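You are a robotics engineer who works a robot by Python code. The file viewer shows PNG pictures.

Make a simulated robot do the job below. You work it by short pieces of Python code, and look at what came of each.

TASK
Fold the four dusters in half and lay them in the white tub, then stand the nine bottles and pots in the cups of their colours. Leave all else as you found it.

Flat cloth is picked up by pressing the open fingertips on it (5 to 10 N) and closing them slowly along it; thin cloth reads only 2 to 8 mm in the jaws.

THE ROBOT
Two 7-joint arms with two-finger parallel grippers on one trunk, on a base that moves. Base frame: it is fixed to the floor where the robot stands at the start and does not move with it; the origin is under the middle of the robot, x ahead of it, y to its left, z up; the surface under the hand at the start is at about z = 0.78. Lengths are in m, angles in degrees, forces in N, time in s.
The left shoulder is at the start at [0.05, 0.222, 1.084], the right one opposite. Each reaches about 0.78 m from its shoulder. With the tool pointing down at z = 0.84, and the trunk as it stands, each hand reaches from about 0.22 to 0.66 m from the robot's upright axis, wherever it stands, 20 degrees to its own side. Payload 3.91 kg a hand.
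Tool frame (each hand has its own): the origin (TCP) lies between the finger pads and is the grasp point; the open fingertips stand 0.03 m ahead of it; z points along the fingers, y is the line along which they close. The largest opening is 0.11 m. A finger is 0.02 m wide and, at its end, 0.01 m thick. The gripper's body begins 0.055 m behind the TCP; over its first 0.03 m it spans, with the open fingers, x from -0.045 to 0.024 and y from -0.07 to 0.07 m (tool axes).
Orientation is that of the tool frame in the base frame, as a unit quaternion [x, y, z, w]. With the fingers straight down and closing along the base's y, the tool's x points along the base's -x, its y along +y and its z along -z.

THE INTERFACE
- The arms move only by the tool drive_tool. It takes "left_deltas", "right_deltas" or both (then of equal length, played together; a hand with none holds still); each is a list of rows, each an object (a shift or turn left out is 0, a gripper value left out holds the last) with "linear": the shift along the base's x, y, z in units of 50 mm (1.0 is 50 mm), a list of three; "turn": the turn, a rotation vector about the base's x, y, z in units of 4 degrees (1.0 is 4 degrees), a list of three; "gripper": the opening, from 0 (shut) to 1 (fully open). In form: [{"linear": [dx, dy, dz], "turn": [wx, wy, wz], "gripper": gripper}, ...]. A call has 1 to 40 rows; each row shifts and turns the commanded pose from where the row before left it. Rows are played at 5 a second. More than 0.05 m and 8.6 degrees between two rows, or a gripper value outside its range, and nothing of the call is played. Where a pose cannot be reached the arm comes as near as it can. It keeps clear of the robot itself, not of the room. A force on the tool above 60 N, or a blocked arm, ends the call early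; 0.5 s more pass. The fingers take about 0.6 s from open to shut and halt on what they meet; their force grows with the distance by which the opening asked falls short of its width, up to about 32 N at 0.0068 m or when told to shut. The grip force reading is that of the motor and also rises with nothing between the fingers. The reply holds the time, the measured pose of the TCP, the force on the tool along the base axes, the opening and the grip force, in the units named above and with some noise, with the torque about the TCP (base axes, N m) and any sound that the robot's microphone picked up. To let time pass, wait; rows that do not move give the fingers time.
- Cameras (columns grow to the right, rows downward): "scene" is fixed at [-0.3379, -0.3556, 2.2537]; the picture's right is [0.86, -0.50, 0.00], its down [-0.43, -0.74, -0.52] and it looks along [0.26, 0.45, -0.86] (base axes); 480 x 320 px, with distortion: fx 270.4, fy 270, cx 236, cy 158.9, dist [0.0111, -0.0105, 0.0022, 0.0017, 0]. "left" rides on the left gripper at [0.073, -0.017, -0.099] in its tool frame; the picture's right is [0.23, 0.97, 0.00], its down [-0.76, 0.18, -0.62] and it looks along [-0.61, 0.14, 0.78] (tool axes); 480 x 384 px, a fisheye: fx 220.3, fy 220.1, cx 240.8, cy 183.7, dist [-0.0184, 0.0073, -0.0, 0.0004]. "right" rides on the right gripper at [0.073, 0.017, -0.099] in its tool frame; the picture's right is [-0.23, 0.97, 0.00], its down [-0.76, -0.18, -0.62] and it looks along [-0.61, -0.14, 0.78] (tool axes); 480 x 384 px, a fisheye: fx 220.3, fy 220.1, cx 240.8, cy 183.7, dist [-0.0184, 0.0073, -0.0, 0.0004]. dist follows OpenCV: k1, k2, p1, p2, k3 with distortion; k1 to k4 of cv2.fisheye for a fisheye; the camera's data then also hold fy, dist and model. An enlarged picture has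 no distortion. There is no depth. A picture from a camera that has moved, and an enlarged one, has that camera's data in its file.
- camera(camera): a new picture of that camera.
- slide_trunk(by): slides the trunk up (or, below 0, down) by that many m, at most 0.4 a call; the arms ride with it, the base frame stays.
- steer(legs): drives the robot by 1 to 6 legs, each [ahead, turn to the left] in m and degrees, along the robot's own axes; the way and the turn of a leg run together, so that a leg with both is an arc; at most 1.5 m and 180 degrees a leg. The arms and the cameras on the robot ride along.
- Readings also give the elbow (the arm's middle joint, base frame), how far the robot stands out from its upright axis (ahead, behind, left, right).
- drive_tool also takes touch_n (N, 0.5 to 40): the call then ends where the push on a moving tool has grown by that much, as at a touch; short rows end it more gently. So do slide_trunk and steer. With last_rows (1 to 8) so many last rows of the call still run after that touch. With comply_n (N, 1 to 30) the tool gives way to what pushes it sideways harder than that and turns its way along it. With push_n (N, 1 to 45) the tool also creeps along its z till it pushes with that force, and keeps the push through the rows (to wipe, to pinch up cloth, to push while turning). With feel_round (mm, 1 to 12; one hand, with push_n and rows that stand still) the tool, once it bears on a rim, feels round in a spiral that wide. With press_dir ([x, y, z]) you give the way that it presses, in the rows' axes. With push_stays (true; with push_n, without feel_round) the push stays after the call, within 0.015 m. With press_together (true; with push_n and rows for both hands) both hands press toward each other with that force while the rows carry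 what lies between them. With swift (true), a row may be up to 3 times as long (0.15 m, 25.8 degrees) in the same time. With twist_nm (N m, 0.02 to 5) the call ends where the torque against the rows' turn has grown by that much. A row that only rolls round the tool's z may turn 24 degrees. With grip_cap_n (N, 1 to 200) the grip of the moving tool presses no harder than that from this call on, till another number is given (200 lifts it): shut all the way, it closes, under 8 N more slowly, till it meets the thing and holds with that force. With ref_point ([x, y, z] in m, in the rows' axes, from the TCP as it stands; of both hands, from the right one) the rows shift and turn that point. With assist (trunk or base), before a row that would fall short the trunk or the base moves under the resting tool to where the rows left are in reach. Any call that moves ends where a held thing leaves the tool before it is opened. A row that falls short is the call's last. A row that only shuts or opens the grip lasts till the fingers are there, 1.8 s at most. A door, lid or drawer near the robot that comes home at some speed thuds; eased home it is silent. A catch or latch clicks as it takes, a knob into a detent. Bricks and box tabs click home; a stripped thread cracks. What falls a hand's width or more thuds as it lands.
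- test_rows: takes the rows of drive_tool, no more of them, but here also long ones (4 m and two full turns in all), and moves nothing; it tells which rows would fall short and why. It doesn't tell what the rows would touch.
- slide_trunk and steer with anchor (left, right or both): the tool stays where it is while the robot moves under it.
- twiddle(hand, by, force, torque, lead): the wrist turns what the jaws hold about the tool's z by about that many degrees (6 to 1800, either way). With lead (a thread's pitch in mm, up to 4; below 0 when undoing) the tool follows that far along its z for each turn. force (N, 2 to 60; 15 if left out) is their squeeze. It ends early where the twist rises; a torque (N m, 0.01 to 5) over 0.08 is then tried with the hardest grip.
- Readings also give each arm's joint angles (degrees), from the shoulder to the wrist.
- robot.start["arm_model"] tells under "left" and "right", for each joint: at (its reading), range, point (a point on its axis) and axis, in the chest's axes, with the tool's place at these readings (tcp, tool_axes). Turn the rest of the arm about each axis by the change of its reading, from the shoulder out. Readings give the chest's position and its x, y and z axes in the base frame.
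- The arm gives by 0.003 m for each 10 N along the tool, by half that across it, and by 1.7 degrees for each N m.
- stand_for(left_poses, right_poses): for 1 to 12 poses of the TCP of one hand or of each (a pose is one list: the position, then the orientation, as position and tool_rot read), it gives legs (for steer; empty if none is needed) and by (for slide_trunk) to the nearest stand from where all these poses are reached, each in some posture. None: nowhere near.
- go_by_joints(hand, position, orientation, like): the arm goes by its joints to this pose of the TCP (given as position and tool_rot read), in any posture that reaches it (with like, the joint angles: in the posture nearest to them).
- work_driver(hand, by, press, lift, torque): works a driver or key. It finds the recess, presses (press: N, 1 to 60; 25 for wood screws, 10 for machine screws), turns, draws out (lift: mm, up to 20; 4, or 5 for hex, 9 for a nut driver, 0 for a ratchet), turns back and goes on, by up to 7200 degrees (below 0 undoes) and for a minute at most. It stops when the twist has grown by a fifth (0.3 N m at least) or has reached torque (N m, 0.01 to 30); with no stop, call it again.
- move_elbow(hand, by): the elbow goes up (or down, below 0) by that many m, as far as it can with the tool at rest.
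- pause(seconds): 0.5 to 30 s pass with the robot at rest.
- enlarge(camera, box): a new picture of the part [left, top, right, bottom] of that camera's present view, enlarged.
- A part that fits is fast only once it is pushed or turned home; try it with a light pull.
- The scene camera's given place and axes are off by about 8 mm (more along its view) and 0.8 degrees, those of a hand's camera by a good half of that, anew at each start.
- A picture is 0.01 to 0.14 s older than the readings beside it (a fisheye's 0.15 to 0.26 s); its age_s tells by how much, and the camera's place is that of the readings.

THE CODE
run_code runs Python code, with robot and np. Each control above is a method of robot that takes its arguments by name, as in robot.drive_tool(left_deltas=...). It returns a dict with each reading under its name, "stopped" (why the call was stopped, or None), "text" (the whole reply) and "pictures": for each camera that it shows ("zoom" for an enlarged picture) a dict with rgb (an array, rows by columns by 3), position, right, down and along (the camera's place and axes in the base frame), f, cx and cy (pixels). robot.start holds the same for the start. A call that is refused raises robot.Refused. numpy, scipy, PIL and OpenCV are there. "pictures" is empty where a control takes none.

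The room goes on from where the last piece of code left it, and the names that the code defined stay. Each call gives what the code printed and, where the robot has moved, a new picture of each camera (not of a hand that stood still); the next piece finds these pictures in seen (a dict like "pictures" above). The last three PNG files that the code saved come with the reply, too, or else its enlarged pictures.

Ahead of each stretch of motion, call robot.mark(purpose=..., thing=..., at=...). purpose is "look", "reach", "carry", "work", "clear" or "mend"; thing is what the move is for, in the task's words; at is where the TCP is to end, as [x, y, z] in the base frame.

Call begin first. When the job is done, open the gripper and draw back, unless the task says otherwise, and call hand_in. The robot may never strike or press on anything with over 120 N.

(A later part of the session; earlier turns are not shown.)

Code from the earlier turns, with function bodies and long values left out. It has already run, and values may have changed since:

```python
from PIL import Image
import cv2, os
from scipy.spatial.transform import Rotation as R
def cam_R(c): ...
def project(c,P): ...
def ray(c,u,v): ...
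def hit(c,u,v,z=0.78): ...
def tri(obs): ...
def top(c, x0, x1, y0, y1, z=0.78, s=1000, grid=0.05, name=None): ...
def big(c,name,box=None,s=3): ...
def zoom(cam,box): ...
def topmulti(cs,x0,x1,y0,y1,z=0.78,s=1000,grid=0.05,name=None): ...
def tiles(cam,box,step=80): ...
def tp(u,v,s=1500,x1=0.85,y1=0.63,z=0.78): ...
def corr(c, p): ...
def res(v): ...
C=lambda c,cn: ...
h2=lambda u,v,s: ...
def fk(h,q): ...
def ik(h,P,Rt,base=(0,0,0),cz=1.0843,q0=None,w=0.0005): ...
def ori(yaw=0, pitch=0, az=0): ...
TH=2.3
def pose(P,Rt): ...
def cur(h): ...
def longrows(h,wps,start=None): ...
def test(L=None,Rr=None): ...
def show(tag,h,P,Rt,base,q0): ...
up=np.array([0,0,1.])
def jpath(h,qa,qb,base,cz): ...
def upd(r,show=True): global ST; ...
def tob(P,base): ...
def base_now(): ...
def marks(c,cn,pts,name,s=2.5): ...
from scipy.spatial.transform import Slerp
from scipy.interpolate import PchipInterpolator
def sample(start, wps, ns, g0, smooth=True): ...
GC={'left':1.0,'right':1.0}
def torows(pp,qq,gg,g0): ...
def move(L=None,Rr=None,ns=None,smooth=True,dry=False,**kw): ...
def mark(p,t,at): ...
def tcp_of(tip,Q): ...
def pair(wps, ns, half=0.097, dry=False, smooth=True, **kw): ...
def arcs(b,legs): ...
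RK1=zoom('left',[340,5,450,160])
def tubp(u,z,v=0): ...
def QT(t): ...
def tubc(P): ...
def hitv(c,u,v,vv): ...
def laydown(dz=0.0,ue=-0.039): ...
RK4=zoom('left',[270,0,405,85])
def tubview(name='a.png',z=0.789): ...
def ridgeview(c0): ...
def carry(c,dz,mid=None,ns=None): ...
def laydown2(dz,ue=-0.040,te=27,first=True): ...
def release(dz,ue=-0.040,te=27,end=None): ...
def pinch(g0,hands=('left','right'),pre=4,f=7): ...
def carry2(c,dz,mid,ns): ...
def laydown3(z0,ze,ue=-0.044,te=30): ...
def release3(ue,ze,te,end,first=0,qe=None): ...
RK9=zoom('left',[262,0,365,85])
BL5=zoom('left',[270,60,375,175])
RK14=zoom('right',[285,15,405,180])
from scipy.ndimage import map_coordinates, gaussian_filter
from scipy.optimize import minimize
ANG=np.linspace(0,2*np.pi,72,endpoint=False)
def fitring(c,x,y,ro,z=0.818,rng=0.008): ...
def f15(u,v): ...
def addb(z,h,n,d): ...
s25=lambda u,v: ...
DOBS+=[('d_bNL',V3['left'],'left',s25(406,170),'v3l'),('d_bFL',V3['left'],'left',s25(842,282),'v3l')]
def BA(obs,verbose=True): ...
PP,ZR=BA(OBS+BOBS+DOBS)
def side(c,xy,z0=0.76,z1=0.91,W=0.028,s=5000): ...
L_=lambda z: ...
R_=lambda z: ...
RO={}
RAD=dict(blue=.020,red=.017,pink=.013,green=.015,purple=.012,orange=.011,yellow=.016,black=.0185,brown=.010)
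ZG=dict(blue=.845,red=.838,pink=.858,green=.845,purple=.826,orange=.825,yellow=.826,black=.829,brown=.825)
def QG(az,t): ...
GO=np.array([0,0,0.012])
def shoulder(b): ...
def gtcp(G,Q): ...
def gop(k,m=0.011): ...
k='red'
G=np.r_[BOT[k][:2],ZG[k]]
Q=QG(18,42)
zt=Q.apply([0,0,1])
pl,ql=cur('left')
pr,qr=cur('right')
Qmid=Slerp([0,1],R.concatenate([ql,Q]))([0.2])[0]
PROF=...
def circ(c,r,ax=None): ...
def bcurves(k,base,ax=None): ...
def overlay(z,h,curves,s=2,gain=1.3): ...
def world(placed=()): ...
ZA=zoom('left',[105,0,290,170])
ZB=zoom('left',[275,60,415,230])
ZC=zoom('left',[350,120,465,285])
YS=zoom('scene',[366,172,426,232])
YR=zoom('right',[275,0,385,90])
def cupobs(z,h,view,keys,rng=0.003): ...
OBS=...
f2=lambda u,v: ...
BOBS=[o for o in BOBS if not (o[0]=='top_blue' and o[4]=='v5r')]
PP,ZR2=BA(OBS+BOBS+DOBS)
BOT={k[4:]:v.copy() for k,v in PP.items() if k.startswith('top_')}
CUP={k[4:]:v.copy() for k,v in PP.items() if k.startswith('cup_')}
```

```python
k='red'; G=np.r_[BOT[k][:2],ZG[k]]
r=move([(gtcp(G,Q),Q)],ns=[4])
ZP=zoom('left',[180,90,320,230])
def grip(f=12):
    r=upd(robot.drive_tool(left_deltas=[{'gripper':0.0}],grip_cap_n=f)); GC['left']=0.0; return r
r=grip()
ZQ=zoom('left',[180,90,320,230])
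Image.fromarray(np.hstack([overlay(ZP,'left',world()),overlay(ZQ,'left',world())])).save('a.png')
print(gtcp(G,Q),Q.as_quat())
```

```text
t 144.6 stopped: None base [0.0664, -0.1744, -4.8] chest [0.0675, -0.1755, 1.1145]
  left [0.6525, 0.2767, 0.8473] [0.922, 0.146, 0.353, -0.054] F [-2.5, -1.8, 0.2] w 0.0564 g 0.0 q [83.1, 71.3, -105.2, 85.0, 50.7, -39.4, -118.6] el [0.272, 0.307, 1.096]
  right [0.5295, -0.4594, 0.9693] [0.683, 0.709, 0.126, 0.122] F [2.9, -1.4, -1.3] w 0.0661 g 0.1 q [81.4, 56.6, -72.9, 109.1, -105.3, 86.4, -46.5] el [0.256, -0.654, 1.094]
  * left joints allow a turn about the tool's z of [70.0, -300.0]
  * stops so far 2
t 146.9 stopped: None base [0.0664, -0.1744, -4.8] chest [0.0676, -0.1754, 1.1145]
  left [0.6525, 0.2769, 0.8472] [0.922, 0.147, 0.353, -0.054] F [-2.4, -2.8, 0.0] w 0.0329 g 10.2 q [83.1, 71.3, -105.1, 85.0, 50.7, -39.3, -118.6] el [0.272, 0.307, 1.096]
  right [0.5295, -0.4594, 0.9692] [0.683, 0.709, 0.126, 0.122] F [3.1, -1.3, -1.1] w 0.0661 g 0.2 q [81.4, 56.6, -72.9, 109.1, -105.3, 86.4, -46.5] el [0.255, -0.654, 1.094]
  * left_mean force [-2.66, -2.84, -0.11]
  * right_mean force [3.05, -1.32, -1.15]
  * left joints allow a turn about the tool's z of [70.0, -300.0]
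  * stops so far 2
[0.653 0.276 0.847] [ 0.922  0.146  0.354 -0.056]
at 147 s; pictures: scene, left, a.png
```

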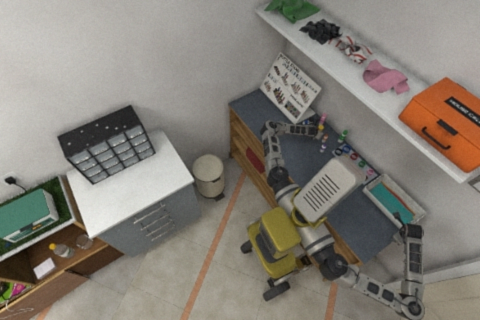

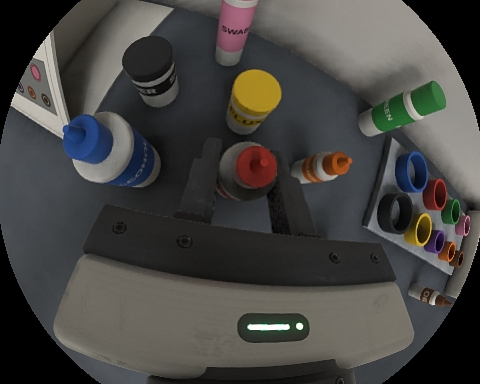

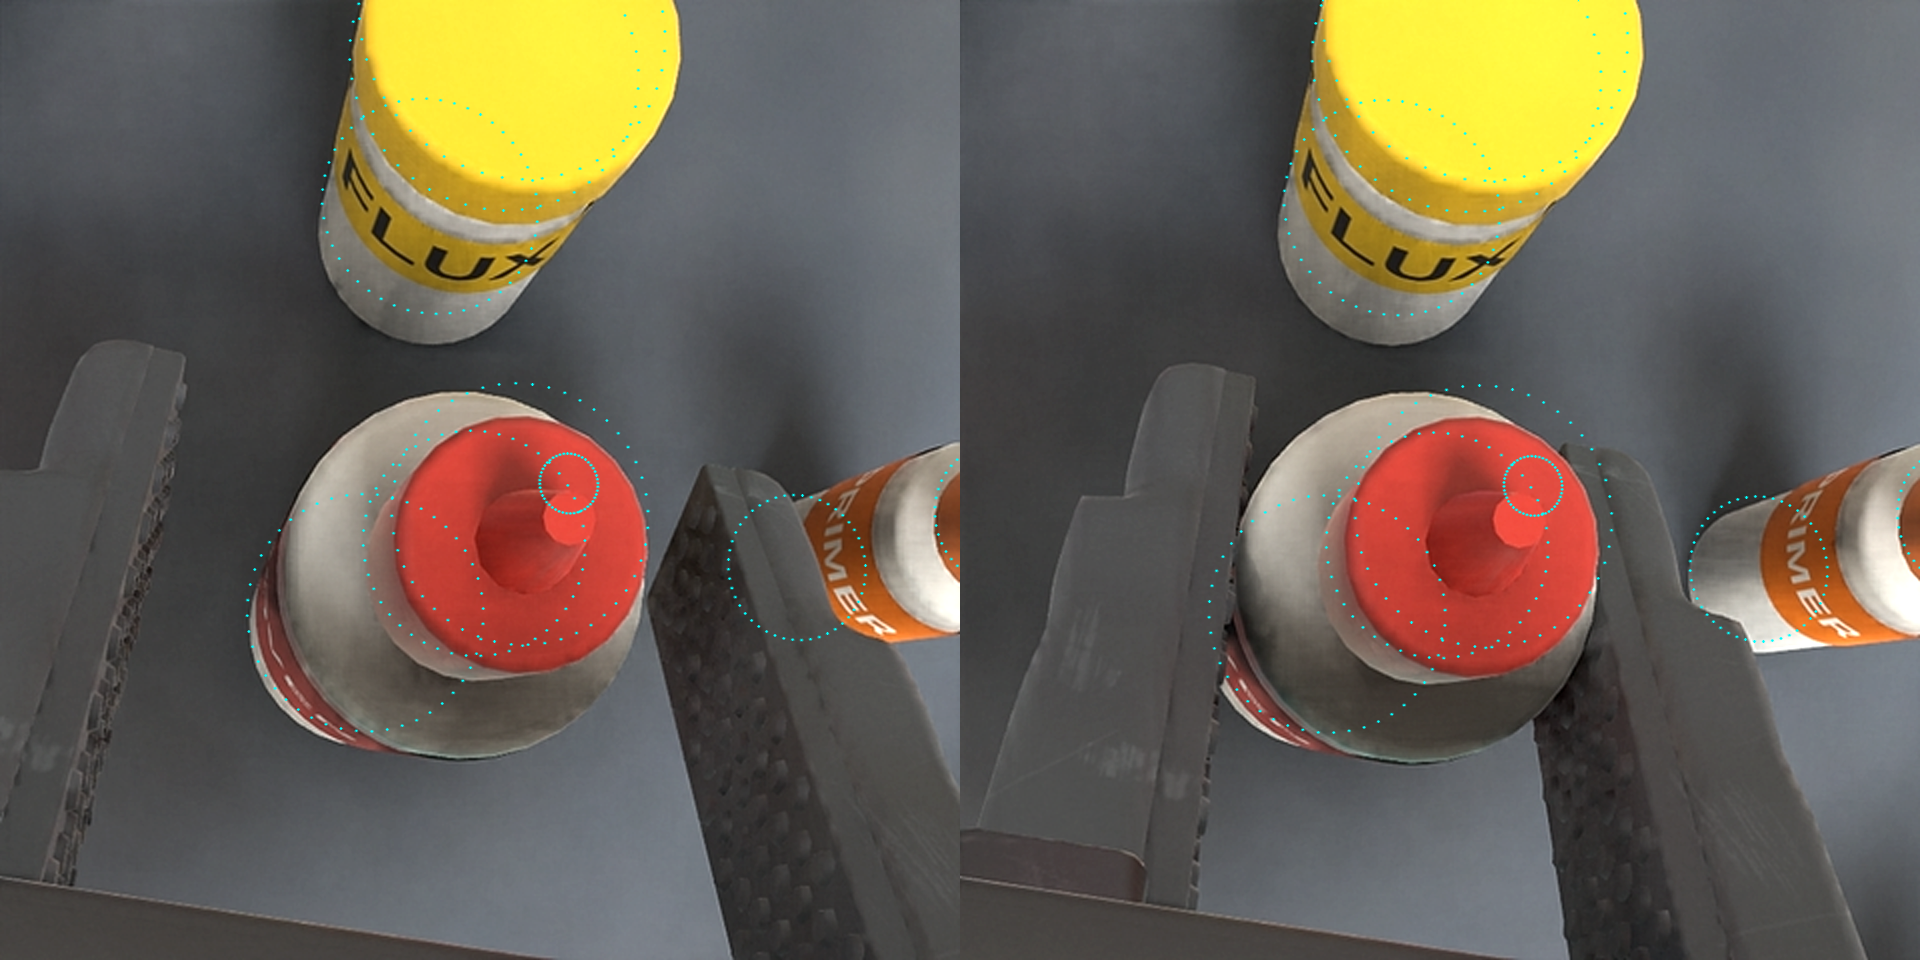

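```python
V21=dict(seen)
ZD=zoom('left',[55,25,200,195]); ZE=zoom('left',[215,60,365,195]); ZF=zoom('left',[350,70,470,280])
ZG2=zoom('left',[355,135,465,250])
Image.fromarray(np.hstack([overlay(ZD,'left',world()),overlay(ZE,'left',world())])).save('a.png')
Image.fromarray(np.hstack([overlay(ZF,'left',world()),overlay(ZG2,'left',world())])).save('b.png')
```

```text
at 147 s; pictures: a.png, b.png
```

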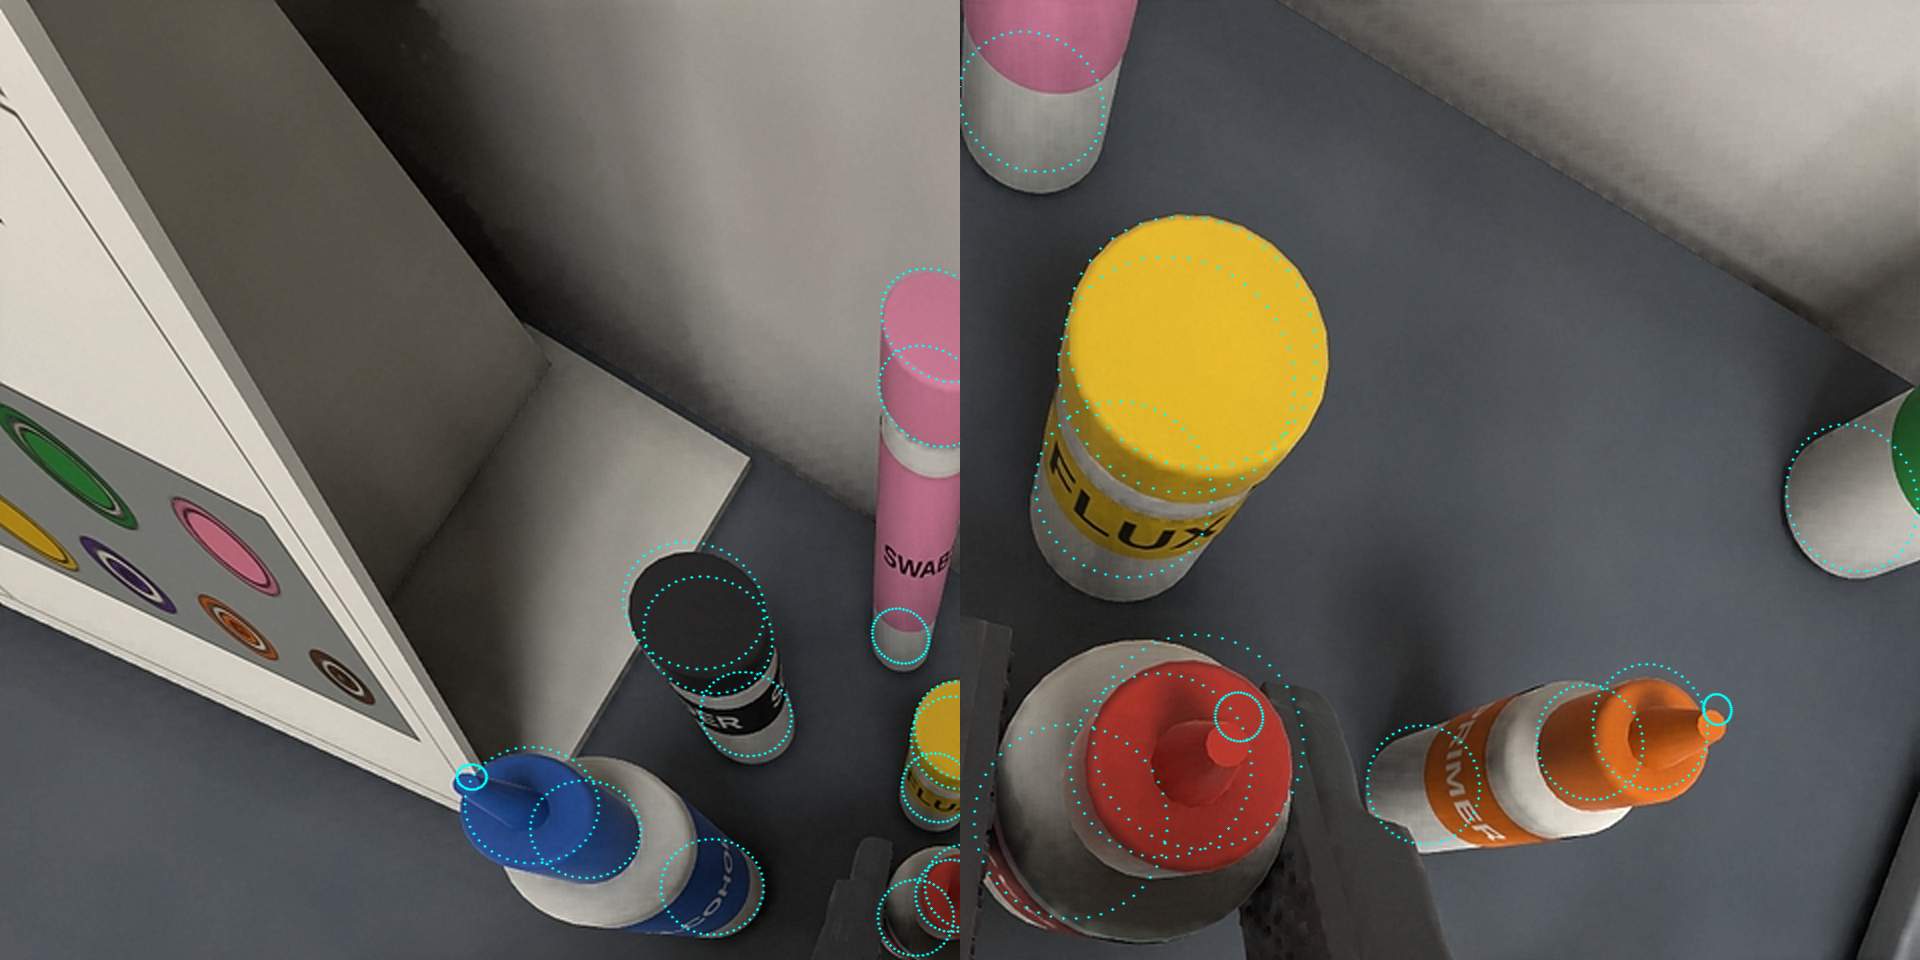

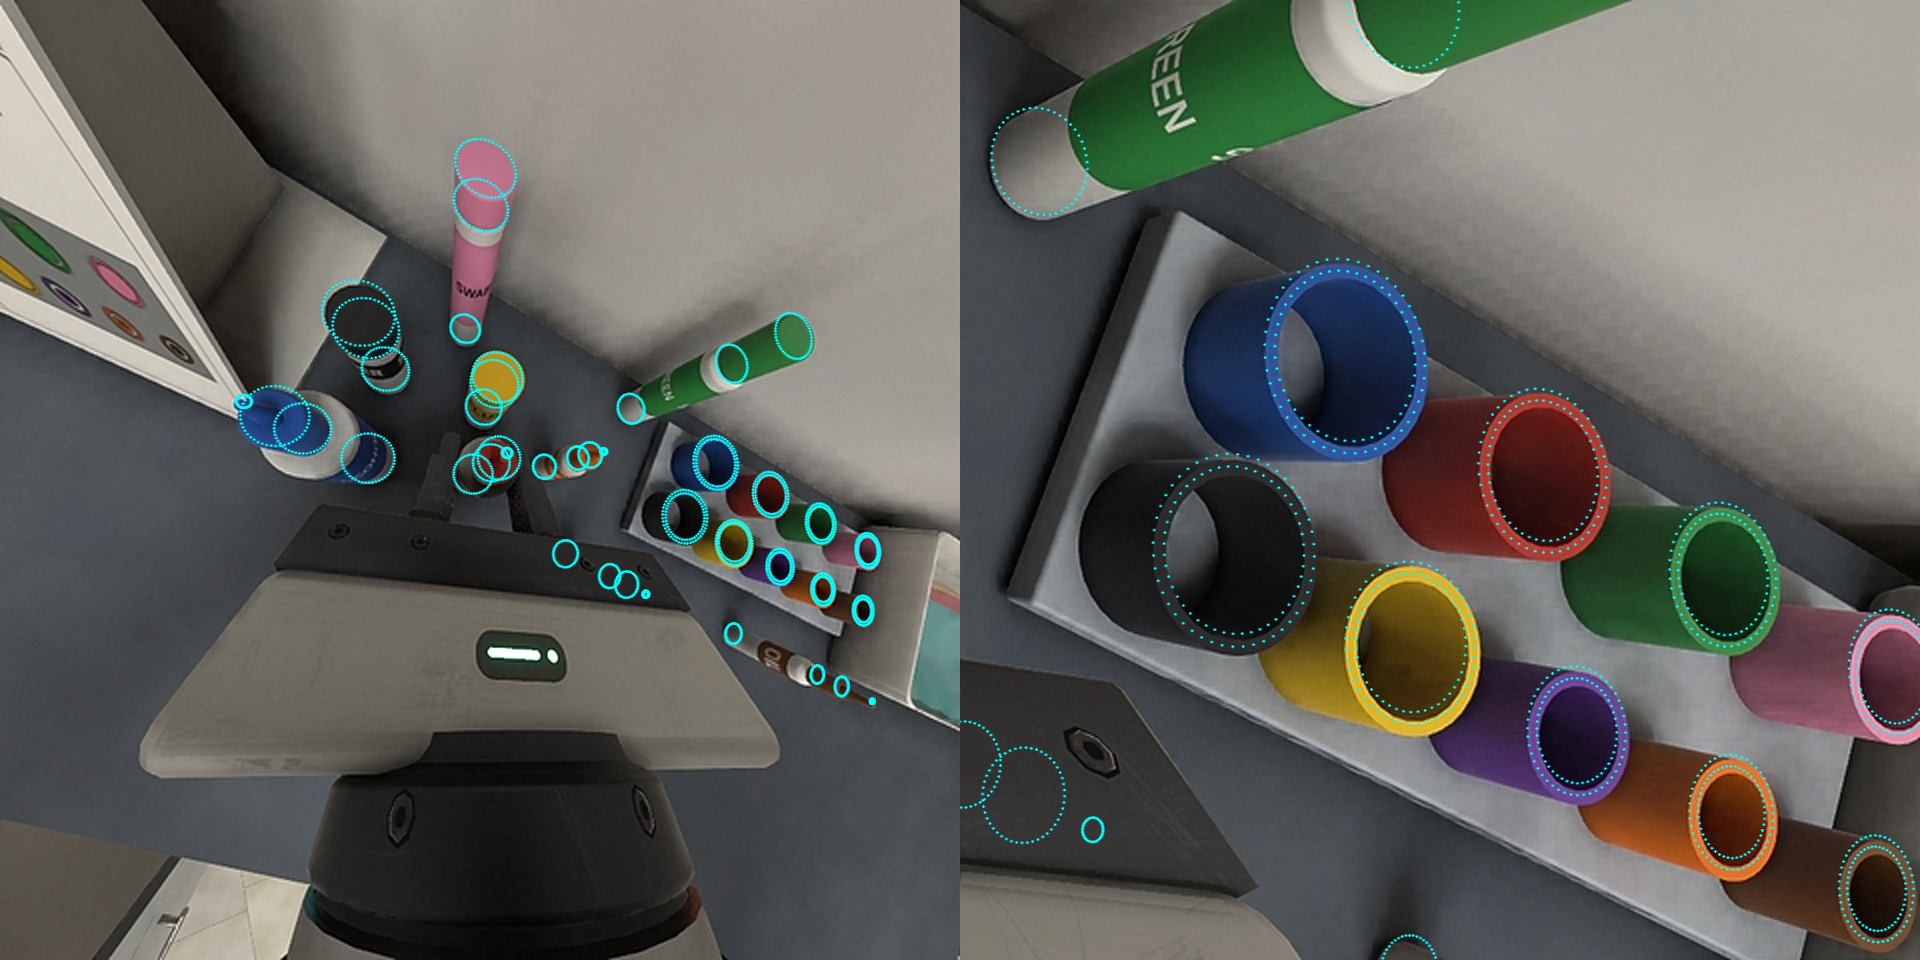

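```python
OBS+=cupobs(ZG2,'left','v21','blue red green black yellow purple orange brown')
addb(ZD,'left','v21',dict(blue=f2(465,782),black=f2(697,614)))
addb(ZE,'left','v21',dict(orange=f2(752,725),yellow=f2(239,343)))
addb(ZP,'left','v21',dict(red=f2(569,517)))
addb(ZF,'left','v21',dict(pink=f2(486,169),green=f2(794,337),brown=f2(870,702)))
ALL=[o for o in OBS+BOBS+DOBS if o[4]!='v20']
PP,ZR2=BA(ALL)
BOT={k[4:]:v.copy() for k,v in PP.items() if k.startswith('top_')}; CUP={k[4:]:v.copy() for k,v in PP.items() if k.startswith('cup_')}; ZR=ZR2
Image.fromarray(np.hstack([overlay(ZQ,'left',world()),overlay(ZG2,'left',world())])).save('a.png')
pl,ql=cur('left'); 
Pt=hit(C(ZQ,'left'),*f2(560,520),BOT['red'][2]); print('tip',Pt,'in tool',ql.inv().apply(Pt-pl)*1000)
```

```text
blue(-2.0,0.0,-0.2) red(-1.8,-0.3,-0.3) green(-1.9,-0.2,-0.4) black(-1.8,-0.2,-0.1) yellow(-1.9,-0.3,-0.0) purple(-1.8,-0.2,-0.2) orange(-2.0,0.2,-0.0) brown(-2.1,0.8,-0.2) 
cost 24.728826332005013 399 rim z 0.809733292355486 table 0.7795909192379574
left [-2.6 -1.5 -2.9] [0.43 0.31 0.14]
right [ 2.8 -0.9  1. ] [-0.23  0.27 -0.  ]
cup_black [710.9 101.8 809.7]
cup_blue [769.4  92.1 809.7]
cup_brown [ 720.1 -122.3  809.7]
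cup_green [774.7 -40.8 809.8]
cup_orange [717.8 -66.2 809.7]
cup_pink [ 777.7 -107.9  809.7]
cup_purple [715.5 -10.2 809.8]
cup_red [772.   25.1 809.8]
cup_yellow [713.2  45.8 809.8]
top_black [702.5 383.9 839. ]
top_blue [631.2 360.  895.8]
top_brown [643.1 -33.  855.3]
top_green [791.8 169.6 886.1]
top_orange [696.9 223.9 857.4]
top_pink [771.1 344.9 881.3]
top_purple [636.  170.2 862.5]
top_red [659.4 278.  885.9]
top_yellow [716.5 297.5 837.4]
BL8 [ 0.  -0.1  0.2] [ 0.03  0.01 -0.01]
BR3 [ 0.1 -0.1  0.1] [0.08 0.06 0.14]
RK1 [ 0.2  0.1 -0.1] [-0.    0.07  0.04]
RK10 [-0.9  0.4  0.1] [-0.13 -0.17 -0.08]
RK13 [-0.2 -0.   0.1] [ 0.04 -0.11  0.02]
RK14 [-0.3  0.1  0.1] [-0.09 -0.09 -0.  ]
RK4 [ 0.5  0.1 -0.2] [0.01 0.08 0.04]
RK7 [ 0.4 -0.1 -0.3] [0.06 0.12 0.04]
RK9 [-0.  -0.1 -0.1] [ 0.03 -0.02  0.01]
s0left [-0.3  0.1  0.2] [-0.05 -0.02 -0.01]
s0right [ 0.1 -0.2 -0.4] [ 0.08  0.11 -0.1 ]
v1l [0.1 0.1 0. ] [-0.04  0.06 -0.08]
v21 [-0.1 -0.5 -0. ] [ 0.02 -0.04 -0.04]
v2l [ 0.  0. -0.] [-0.02 -0.01 -0.01]
v3l [ 0.1  0.1 -0.1] [-0.01  0.02  0.02]
v5r [-0.2  0.1  0.3] [-0.07 -0.07  0.03]
[]
tip [0.658 0.278 0.886] in tool [ 30.411   0.632 -24.724]
at 147 s; pictures: a.png
```

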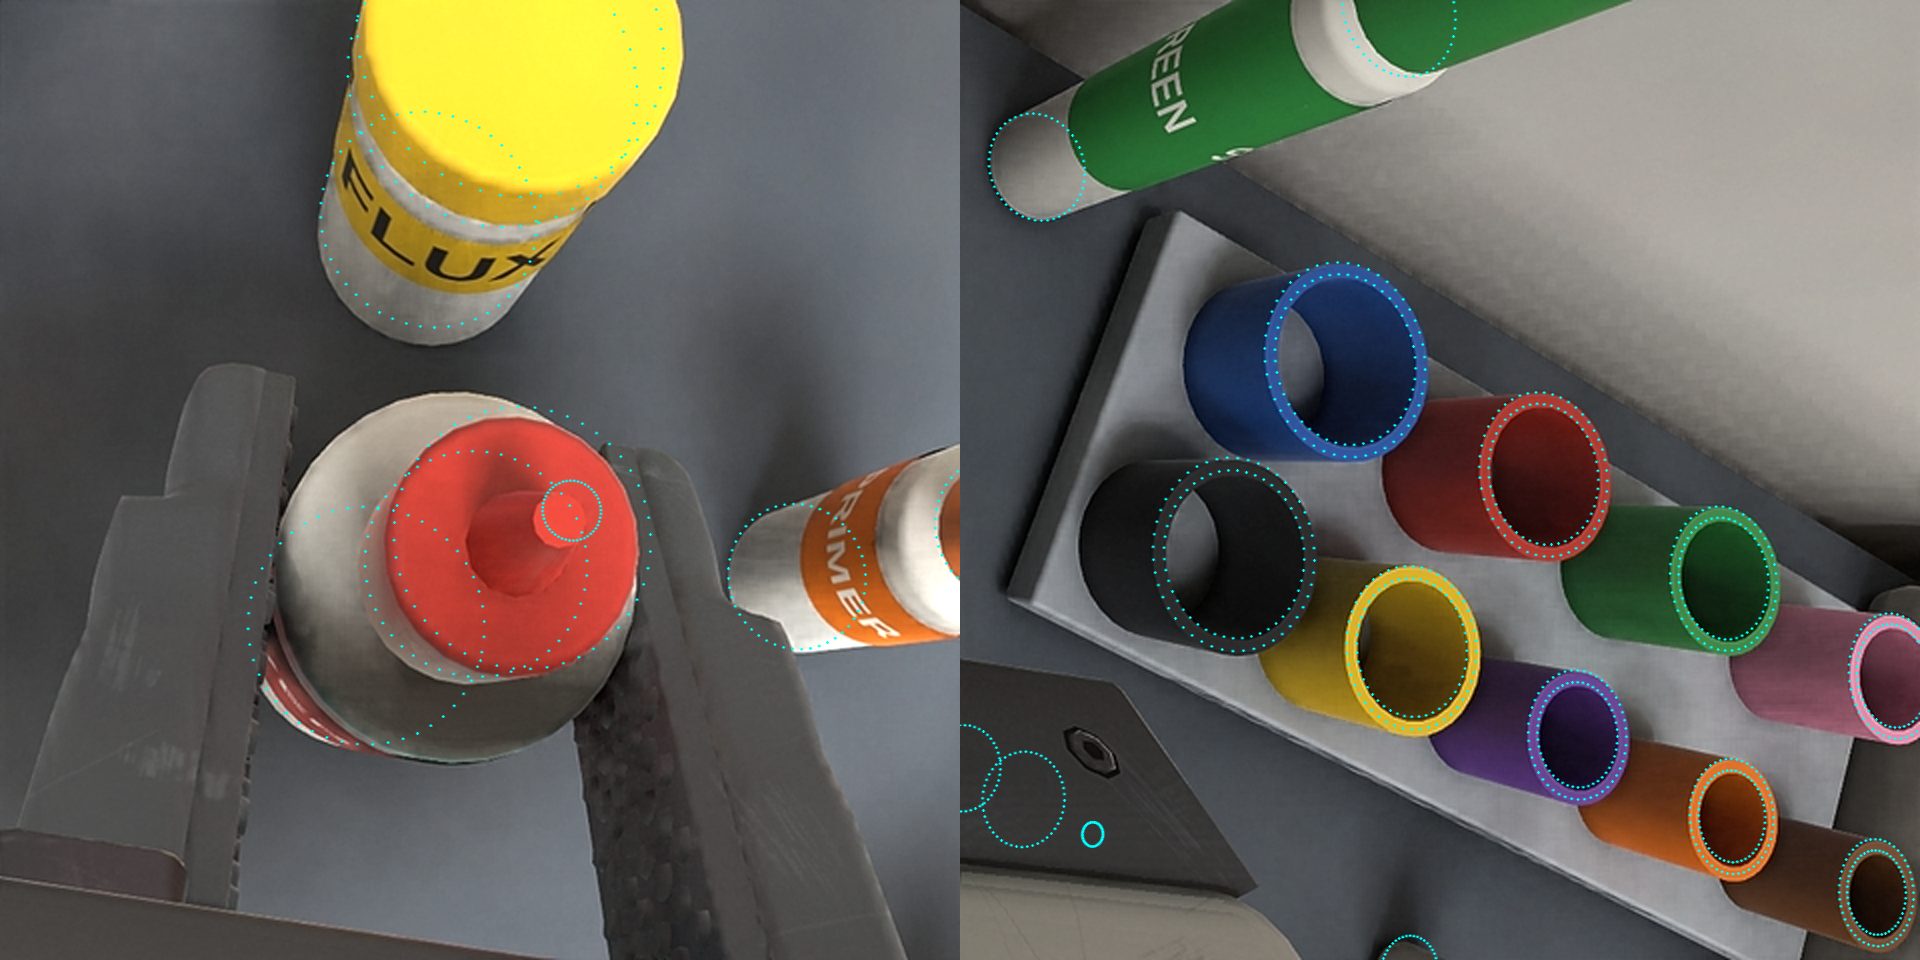

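```python
from scipy.interpolate import CubicHermiteSpline
def sample(start,wps,ns,g0,smooth=True):
    T=np.r_[0,np.cumsum(ns)]; P=np.array([start[0]]+[w[0] for w in wps]); Qs=R.concatenate([start[1]]+[w[1] for w in wps])
    G=[g0]
    for w in wps: G.append(w[2] if len(w)>2 and w[2] is not None else G[-1])
    t=np.arange(T[-1]+1)
    if smooth:
        D=PchipInterpolator(T,P).derivative()(T); D[0]*=0.5; D[-1]=0
        pp=CubicHermiteSpline(T,P,D)(t)
    else: pp=np.stack([np.interp(t,T,P[:,i]) for i in range(3)],1)
    return pp,Slerp(T,Qs)(t),np.interp(t,T,G)
HELD={}
def sethold(k,xy):
    pl,ql=cur('left'); HELD.update(k=k,b=ql.inv().apply(np.array([xy[0],xy[1],0.7797])-pl),ax=ql.inv().apply(up),q=ql)
def btcp(B,Q): return np.array(B)-Q.apply(HELD['b'])
def held_base():
    pl,ql=cur('left'); return pl+ql.apply(HELD['b']),ql.apply(HELD['ax'])
def QP_(az):
    # the grip's own attitude turned about the upright, so that the bottle stays upright
    z=HELD['q'].apply([0,0,1]); a0=np.degrees(np.arctan2(z[1],z[0])); return R.from_euler('z',az-a0,degrees=True)*HELD['q']
def tocup(k,lift,ns,az=TH,via=(),name=None,zh=0.8165):
    B,_=held_base(); q0=HELD['q']; Qp=QP_(az); S=Slerp([0,1],R.concatenate([q0,Qp]))
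    Cc=np.r_[CUP[k][:2],zh]; d=Cc-B; d[2]=0; n=np.linalg.norm(d); e=d/n
    w=[(btcp(B+0.03*up,q0),q0),(btcp(np.r_[B[:2],lift]+0.012*e,q0),q0)]
    for i,v in enumerate(via): qq=S([(i+1)/(len(via)+1)])[0]; w.append((btcp(v,qq),qq))
    w+=[(btcp(np.r_[Cc[:2],max(lift-0.012,zh+0.02)]-0.010*e,Qp),Qp),(btcp(Cc,Qp),Qp),(btcp(Cc,Qp),Qp)]
    mark('carry',name or k+' bottle',btcp(np.r_[Cc[:2],0.788],Qp))
    return move(w,ns=list(ns)+[1])
def cuplook(k,name='a.png',half=0.075):
    c=C(robot.camera(camera='left')['pictures']['left'],'left'); B,ax=held_base()
    u,v=project(c,B+0.03*up); z1=zoom('left',[u-60,v-60,u+60,v+60]); z2=zoom('left',[max(u-125,0),max(v-135,0),min(u+125,480),v+65])
    cv=world(DONE+[k])+bcurves(k,B,ax)
    Image.fromarray(np.hstack([overlay(z1,'left',cv),overlay(z2,'left',cv)])).save(name)
    print('base - cup',np.round((B-CUP[k])*1000,1),'axis',np.round(np.degrees(ax[:2]),2))
    return z1,z2
DONE=[]
sethold('red',Pt[:2]); print(HELD['b'],Pt)
r=tocup('red',0.878,[2,3,9,5])
if r:
    z1,z2=cuplook('red'); o_=cupobs(z2,'left','h_red','blue green pink black yellow purple')
```

```text
[-0.04   0.     0.054] [0.658 0.278 0.886]
t 151.2 stopped: None base [0.0664, -0.1744, -4.8] chest [0.0677, -0.1754, 1.1142]
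  left [0.766, 0.0247, 0.884] [0.934, 0.021, 0.357, -0.009] F [0.0, -1.2, -1.2] w 0.0329 g 9.9 q [84.9, 34.8, -99.1, 66.8, 56.0, -48.5, -123.5] el [0.403, 0.173, 1.088]
  right [0.5292, -0.4602, 0.9695] [0.683, 0.71, 0.125, 0.122] F [1.7, 0.0, 0.1] w 0.0661 g 0.1 q [81.5, 56.7, -72.9, 109.1, -105.2, 86.5, -46.6] el [0.255, -0.654, 1.093]
  * left joints allow a turn about the tool's z of [50.0, -360.0]
  * stops so far 2
base - cup [ 0.1 -0.2  6.7] axis [ 0.04 -0.34]
blue(-0.4,-0.2,-0.1) green(-0.5,0.0,0.2) pink(-0.7,-0.0,-0.1) black(1.1,2.8,0.0) yellow(3.1,-2.3,0.2) purple(2.0,0.3,-0.1)
at 151 s; pictures: scene, left, a.png
```

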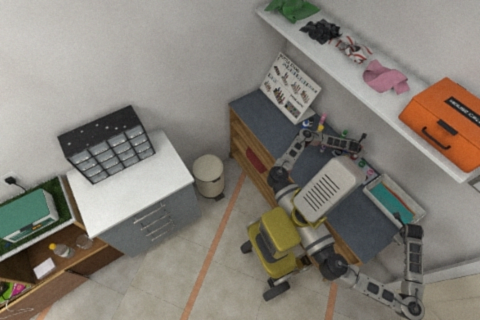

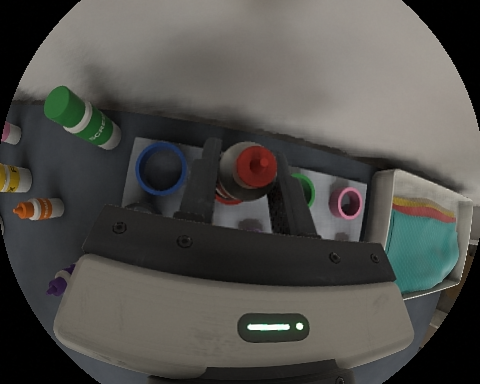

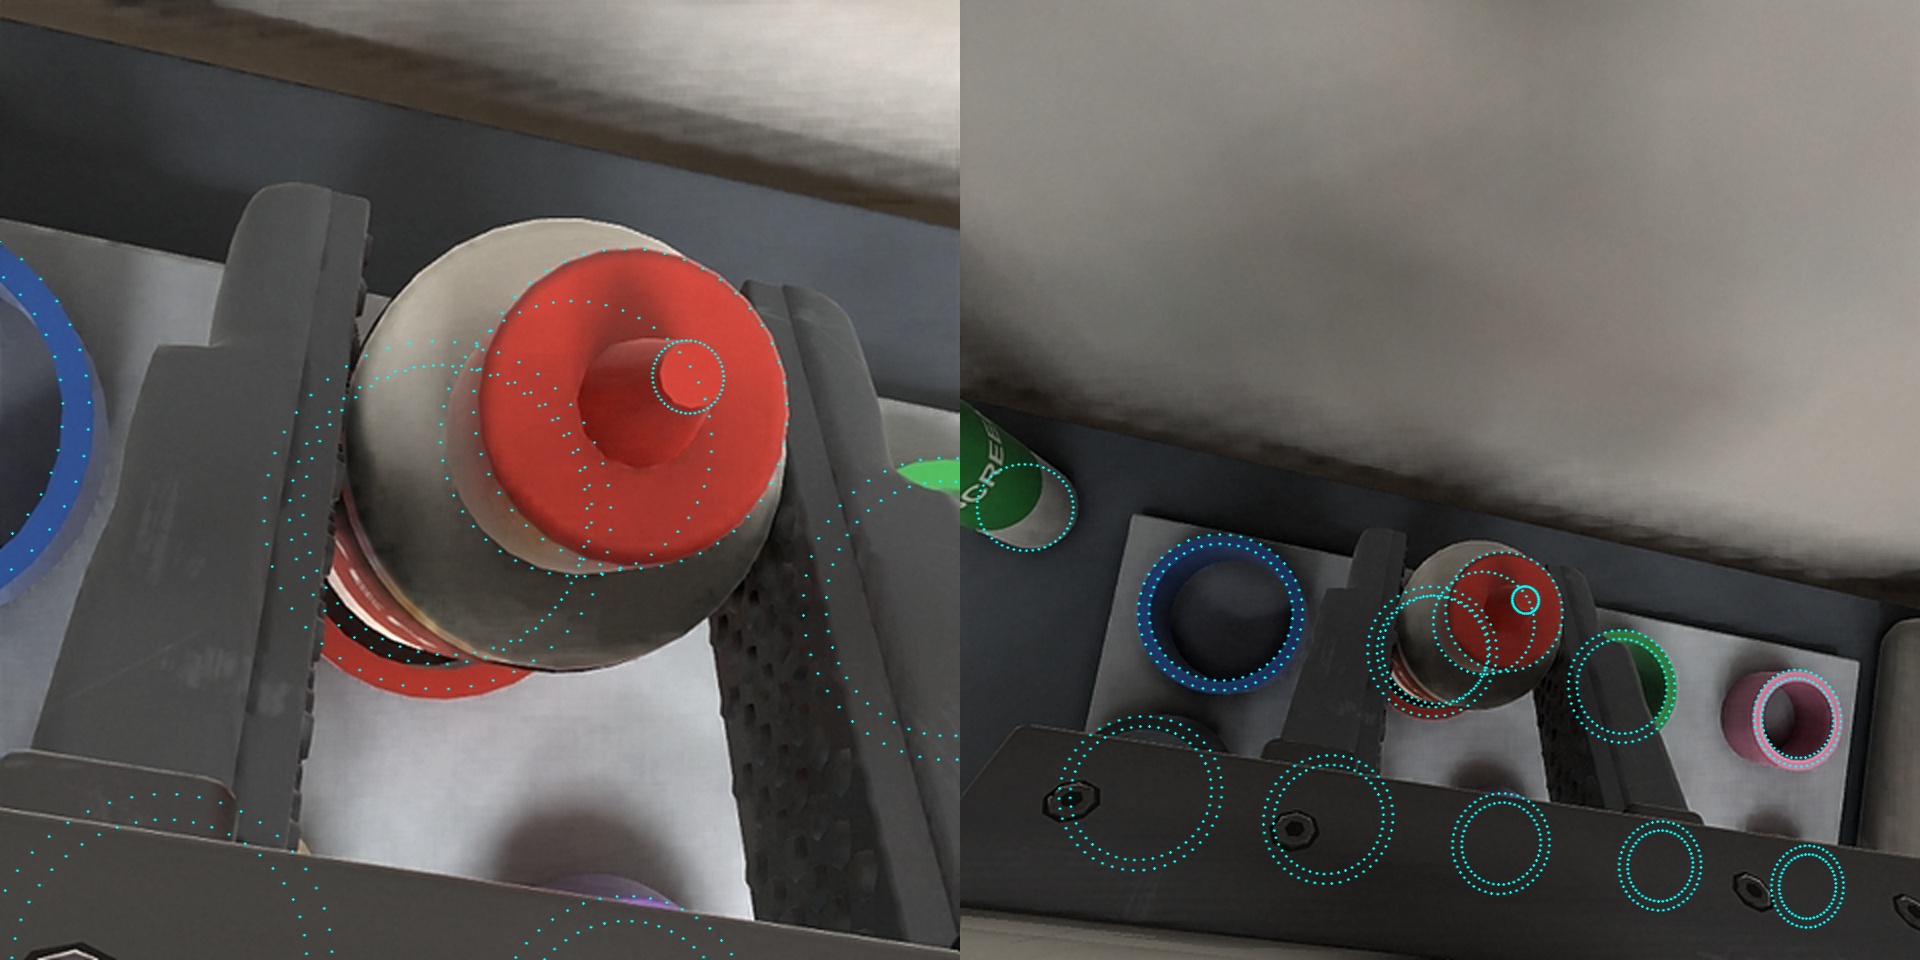

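```python
def insert(k,off=(0,0),zb=0.787):
    B,ax=held_base(); pl,ql=cur('left')
    T=np.r_[CUP[k][:2]+np.array(off)/1000,0]; d=T-B; d[2]=0; dz=B[2]-zb
    rows=[{'linear':[float(x) for x in (d-0.003*up)/0.05]}]+[{'linear':[0,0,float(-(dz-0.003)/6/0.05)]} for _ in range(6)]
    r=upd(robot.drive_tool(left_deltas=rows,touch_n=5)); B,ax=held_base()
    print('base now',np.round(B,4),'off cup',np.round((B-CUP[k])[:2]*1000,1)); return r,B
r,B=insert('red',(-0.5,0))
z1,z2=cuplook('red')
```

```text
t 153.3 stopped: stopped in row 7 (left hand): the force on the tool changed by as much as was asked; the commanded pose now lies on the row's line, as far along as the tool got base [0.0664, -0.1744, -4.8] chest [0.0676, -0.1754, 1.1139]
  left [0.7655, 0.0254, 0.859] [0.934, 0.021, 0.357, -0.008] F [-3.2, -1.9, 0.9] w 0.0329 g 9.1 q [83.2, 33.9, -101.3, 65.1, 54.9, -45.4, -121.5] el [0.404, 0.169, 1.08]
  right [0.5292, -0.4601, 0.9695] [0.683, 0.71, 0.125, 0.122] F [0.7, -0.7, 0.2] w 0.0661 g 0.1 q [81.5, 56.7, -72.8, 109.1, -105.2, 86.5, -46.6] el [0.255, -0.654, 1.093]
  * left joints allow a turn about the tool's z of [60.0, -360.0]
  * stops so far 2
  * stopped in row 7 (left hand) the force on the tool changed by as much as was asked; the commanded pose now lies on the row's line, as far along as the tool got
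base now [0.772 0.025 0.791] off cup [-0.4  0.4]
base - cup [ -0.4   0.4 -18.3] axis [ 0.04 -0.24]
at 153 s; pictures: scene, left, a.png
```

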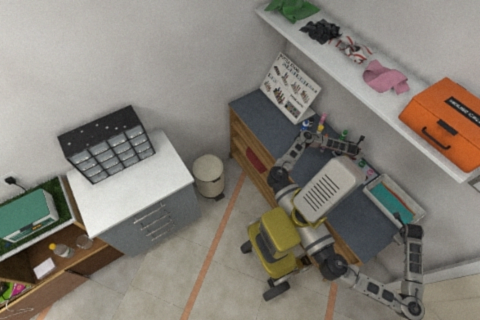

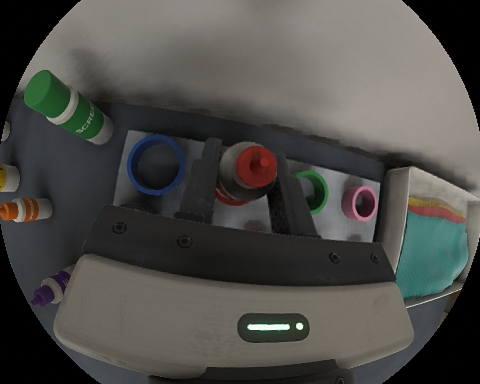

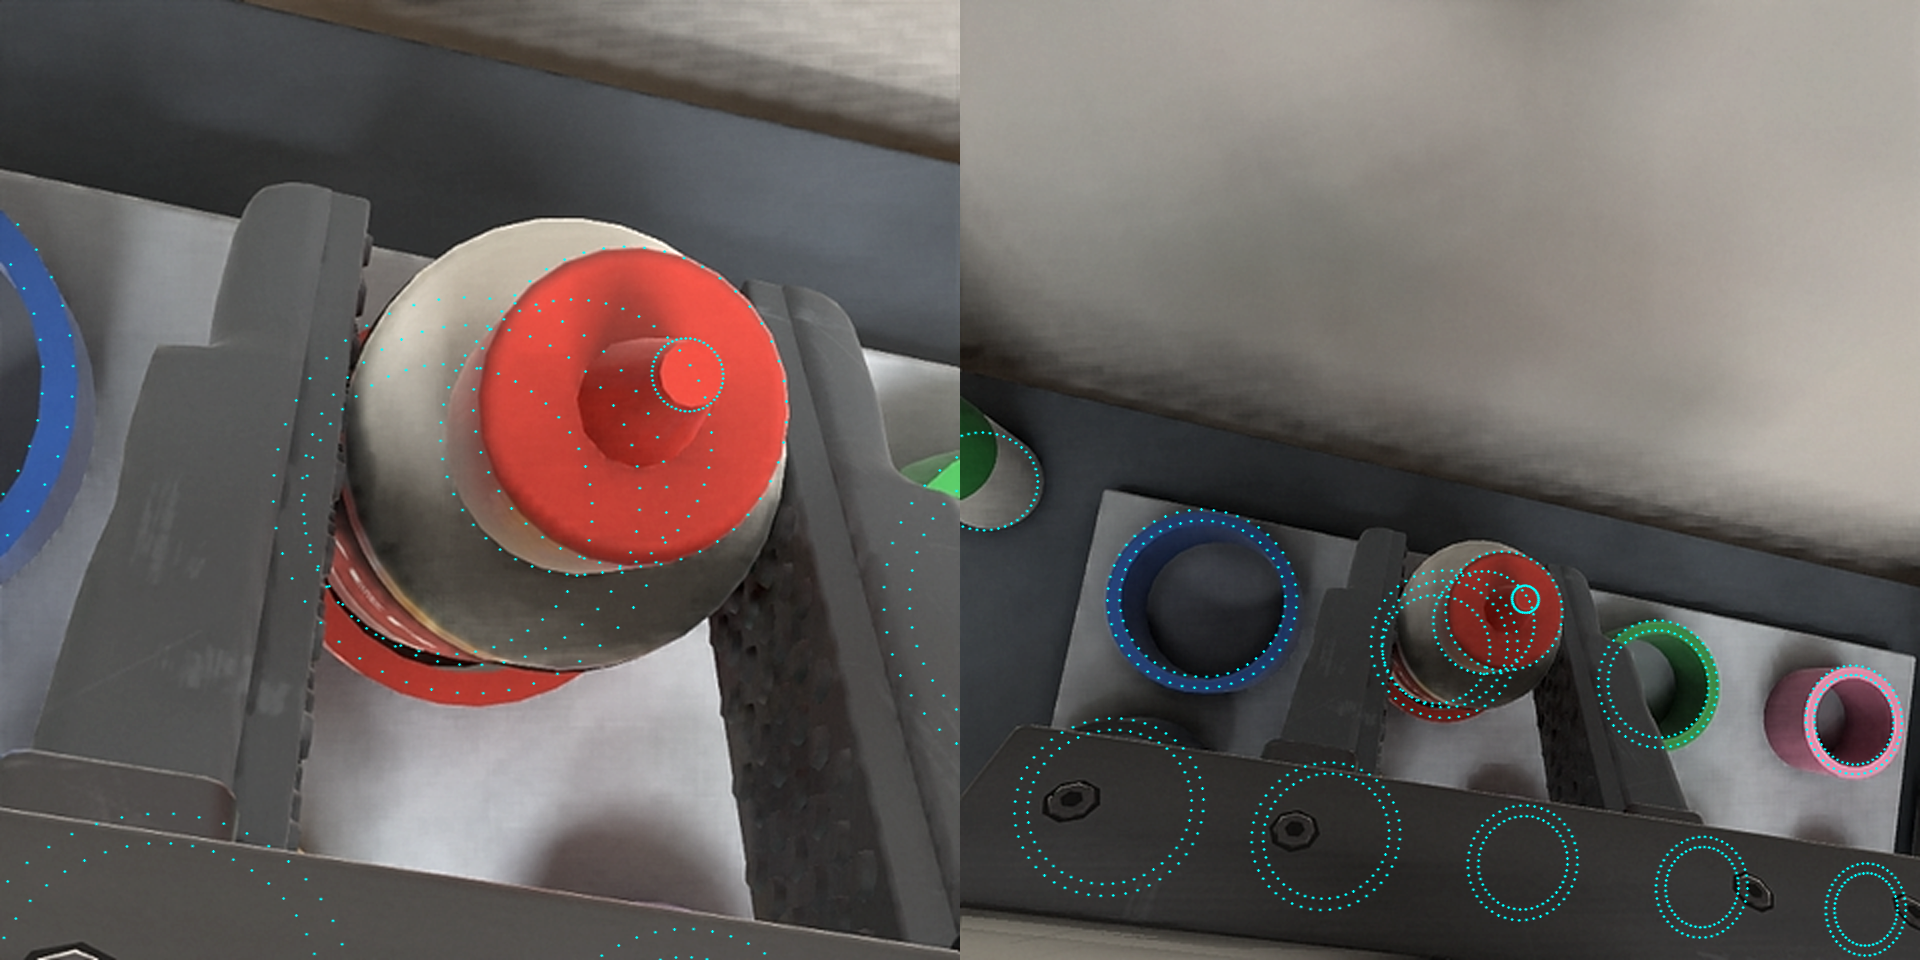

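```python
CUPF=0.790
def fitcircle(c,x,y,r0,z,rng=0.003,fixr=False):
    s=5000; W=r0+rng+0.006
    im=np.log(gaussian_filter(top(c,x-W,x+W,y-W,y+W,z=z,s=s,grid=0).astype(float),(1.2,1.2,0))+8)
    gx=np.stack([np.gradient(im[...,k],axis=0) for k in range(3)]); gy=np.stack([np.gradient(im[...,k],axis=1) for k in range(3)])
    def sc(p):
        rr=(W-(p[0]+p[2]*np.cos(ANG)))*s-.5; cc=(W-(p[1]+p[2]*np.sin(ANG)))*s-.5
        g=np.stack([map_coordinates(gx[k],[rr,cc],order=1)*np.cos(ANG)+map_coordinates(gy[k],[rr,cc],order=1)*np.sin(ANG) for k in range(3)])
        return -np.sqrt(np.linalg.norm(g,axis=0)).mean()
    best=min(((sc((a,b,r0)),a,b) for a in np.arange(-rng,rng+1e-6,0.0004) for b in np.arange(-rng,rng+1e-6,0.0004)))
    x0=np.array([best[1],best[2],r0])*1000
    o=minimize(lambda p:sc(p/1000),x0,method='Nelder-Mead',options=dict(initial_simplex=x0+np.vstack([np.zeros(3),np.eye(3)*0.2]),xatol=0.02,fatol=1e-5))
    return x+o.x[0]/1000,y+o.x[1]/1000,o.x[2]/1000
def goto_next(k,az,t,ns,via=(),back=0.075,mrel=0.006,m=0.009,pre=0.07,name=None,dry=False):
    pl,ql=cur('left'); z0=ql.apply([0,0,1]); kk=HELD['k']; g1=gop(kk,mrel)
    G=np.r_[BOT[k][:2],ZG[k]]; Q=QG(az,t); zt=Q.apply([0,0,1]); S=Slerp([0,1],R.concatenate([ql,Q]))
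    if not dry:
        mark('clear',kk+(' pot' if kk in ('yellow','black') else ' bottle'),pl-back*z0)
        upd(robot.drive_tool(left_deltas=[{'gripper':g1}]),False); GC['left']=g1; pl,ql=cur('left')
        mark('reach',name or k+' bottle',gtcp(G,Q))
    w=[(pl-back*z0,ql)]+[(gtcp(v,S([(i+1)/(len(via)+1)])[0]),S([(i+1)/(len(via)+1)])[0]) for i,v in enumerate(via)]+[(gtcp(G-pre*zt,Q),Q,gop(k,m)),(gtcp(G,Q),Q),(gtcp(G,Q),Q)]
    return move(w,ns=list(ns)+[1],dry=dry)
def griplook(k,name='a.png'):
    c=C(robot.camera(camera='left')['pictures']['left'],'left')
    u,v=project(c,[BOT[k][0],BOT[k][1],0.78+PROF[k][-2][0]]); return zoom('left',[u-62,v-62,u+62,v+62])
def capfit(k,z):
    h,r0=PROF[k][2]; x,y,rr=fitcircle(C(z,'left'),BOT[k][0],BOT[k][1],r0,0.7797+h-0.0005)
    print(k,'cap off model %.1f %.1f r %.1f (%.1f)'%((x-BOT[k][0])*1e3,(y-BOT[k][1])*1e3,rr*1e3,r0*1e3)); return np.array([x,y])
def take(k,f=12):
    za=griplook(k); a=capfit(k,za); grip(f); zb=griplook(k); b=capfit(k,zb); sethold(k,b); print('in tool',np.round(HELD['b']*1000,1))
    Image.fromarray(np.hstack([overlay(za,'left',bcurves(k,np.r_[a,0.7797])),overlay(zb,'left',bcurves(k,np.r_[b,0.7797]))])).save('a.png'); return za,zb
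DONE.append('red')
r=goto_next('blue',23,42,[4,5,6,3,5],via=[(0.66,0.13,0.935),(0.59,0.31,0.93)])
if r: za,zb=take('blue')
```

```text
t 158.9 stopped: None base [0.0664, -0.1744, -4.8] chest [0.0676, -0.1754, 1.1168]
  left [0.6241, 0.3569, 0.8536] [0.915, 0.184, 0.352, -0.069] F [-2.1, -0.9, -0.3] w 0.0576 g 0.2 q [82.2, 78.5, -104.3, 80.8, 57.0, -35.2, -127.0] el [0.239, 0.322, 1.101]
  right [0.5291, -0.4601, 0.9695] [0.683, 0.71, 0.125, 0.122] F [0.8, -1.1, -0.5] w 0.0661 g 0.1 q [81.2, 56.8, -73.0, 109.2, -105.5, 86.2, -46.5] el [0.255, -0.654, 1.095]
  * left joints allow a turn about the tool's z of [50.0, -300.0]
  * stops so far 2
blue cap off model 0.0 -0.0 r 11.0 (11.0)
t 161.0 stopped: None base [0.0664, -0.1744, -4.8] chest [0.0676, -0.1754, 1.1168]
  left [0.6236, 0.357, 0.8542] [0.914, 0.187, 0.352, -0.071] F [-2.9, -2.4, -2.0] w 0.039 g 9.4 q [82.2, 78.5, -104.1, 81.0, 56.6, -35.6, -126.5] el [0.238, 0.322, 1.101]
  right [0.5292, -0.4601, 0.9695] [0.683, 0.71, 0.125, 0.122] F [0.8, -1.2, -0.5] w 0.0661 g 0.0 q [81.2, 56.8, -73.0, 109.2, -105.5, 86.2, -46.5] el [0.255, -0.654, 1.095]
  * left_mean force [-2.37, -2.33, -1.0]
  * right_mean force [0.76, -1.1, -0.44]
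  * left joints allow a turn about the tool's z of [50.0, -300.0]
  * stops so far 2
blue cap off model -0.4 -0.8 r 11.0 (11.0)
in tool [-44.4   0.7  60.3]
at 161 s; pictures: scene, left, a.png
```

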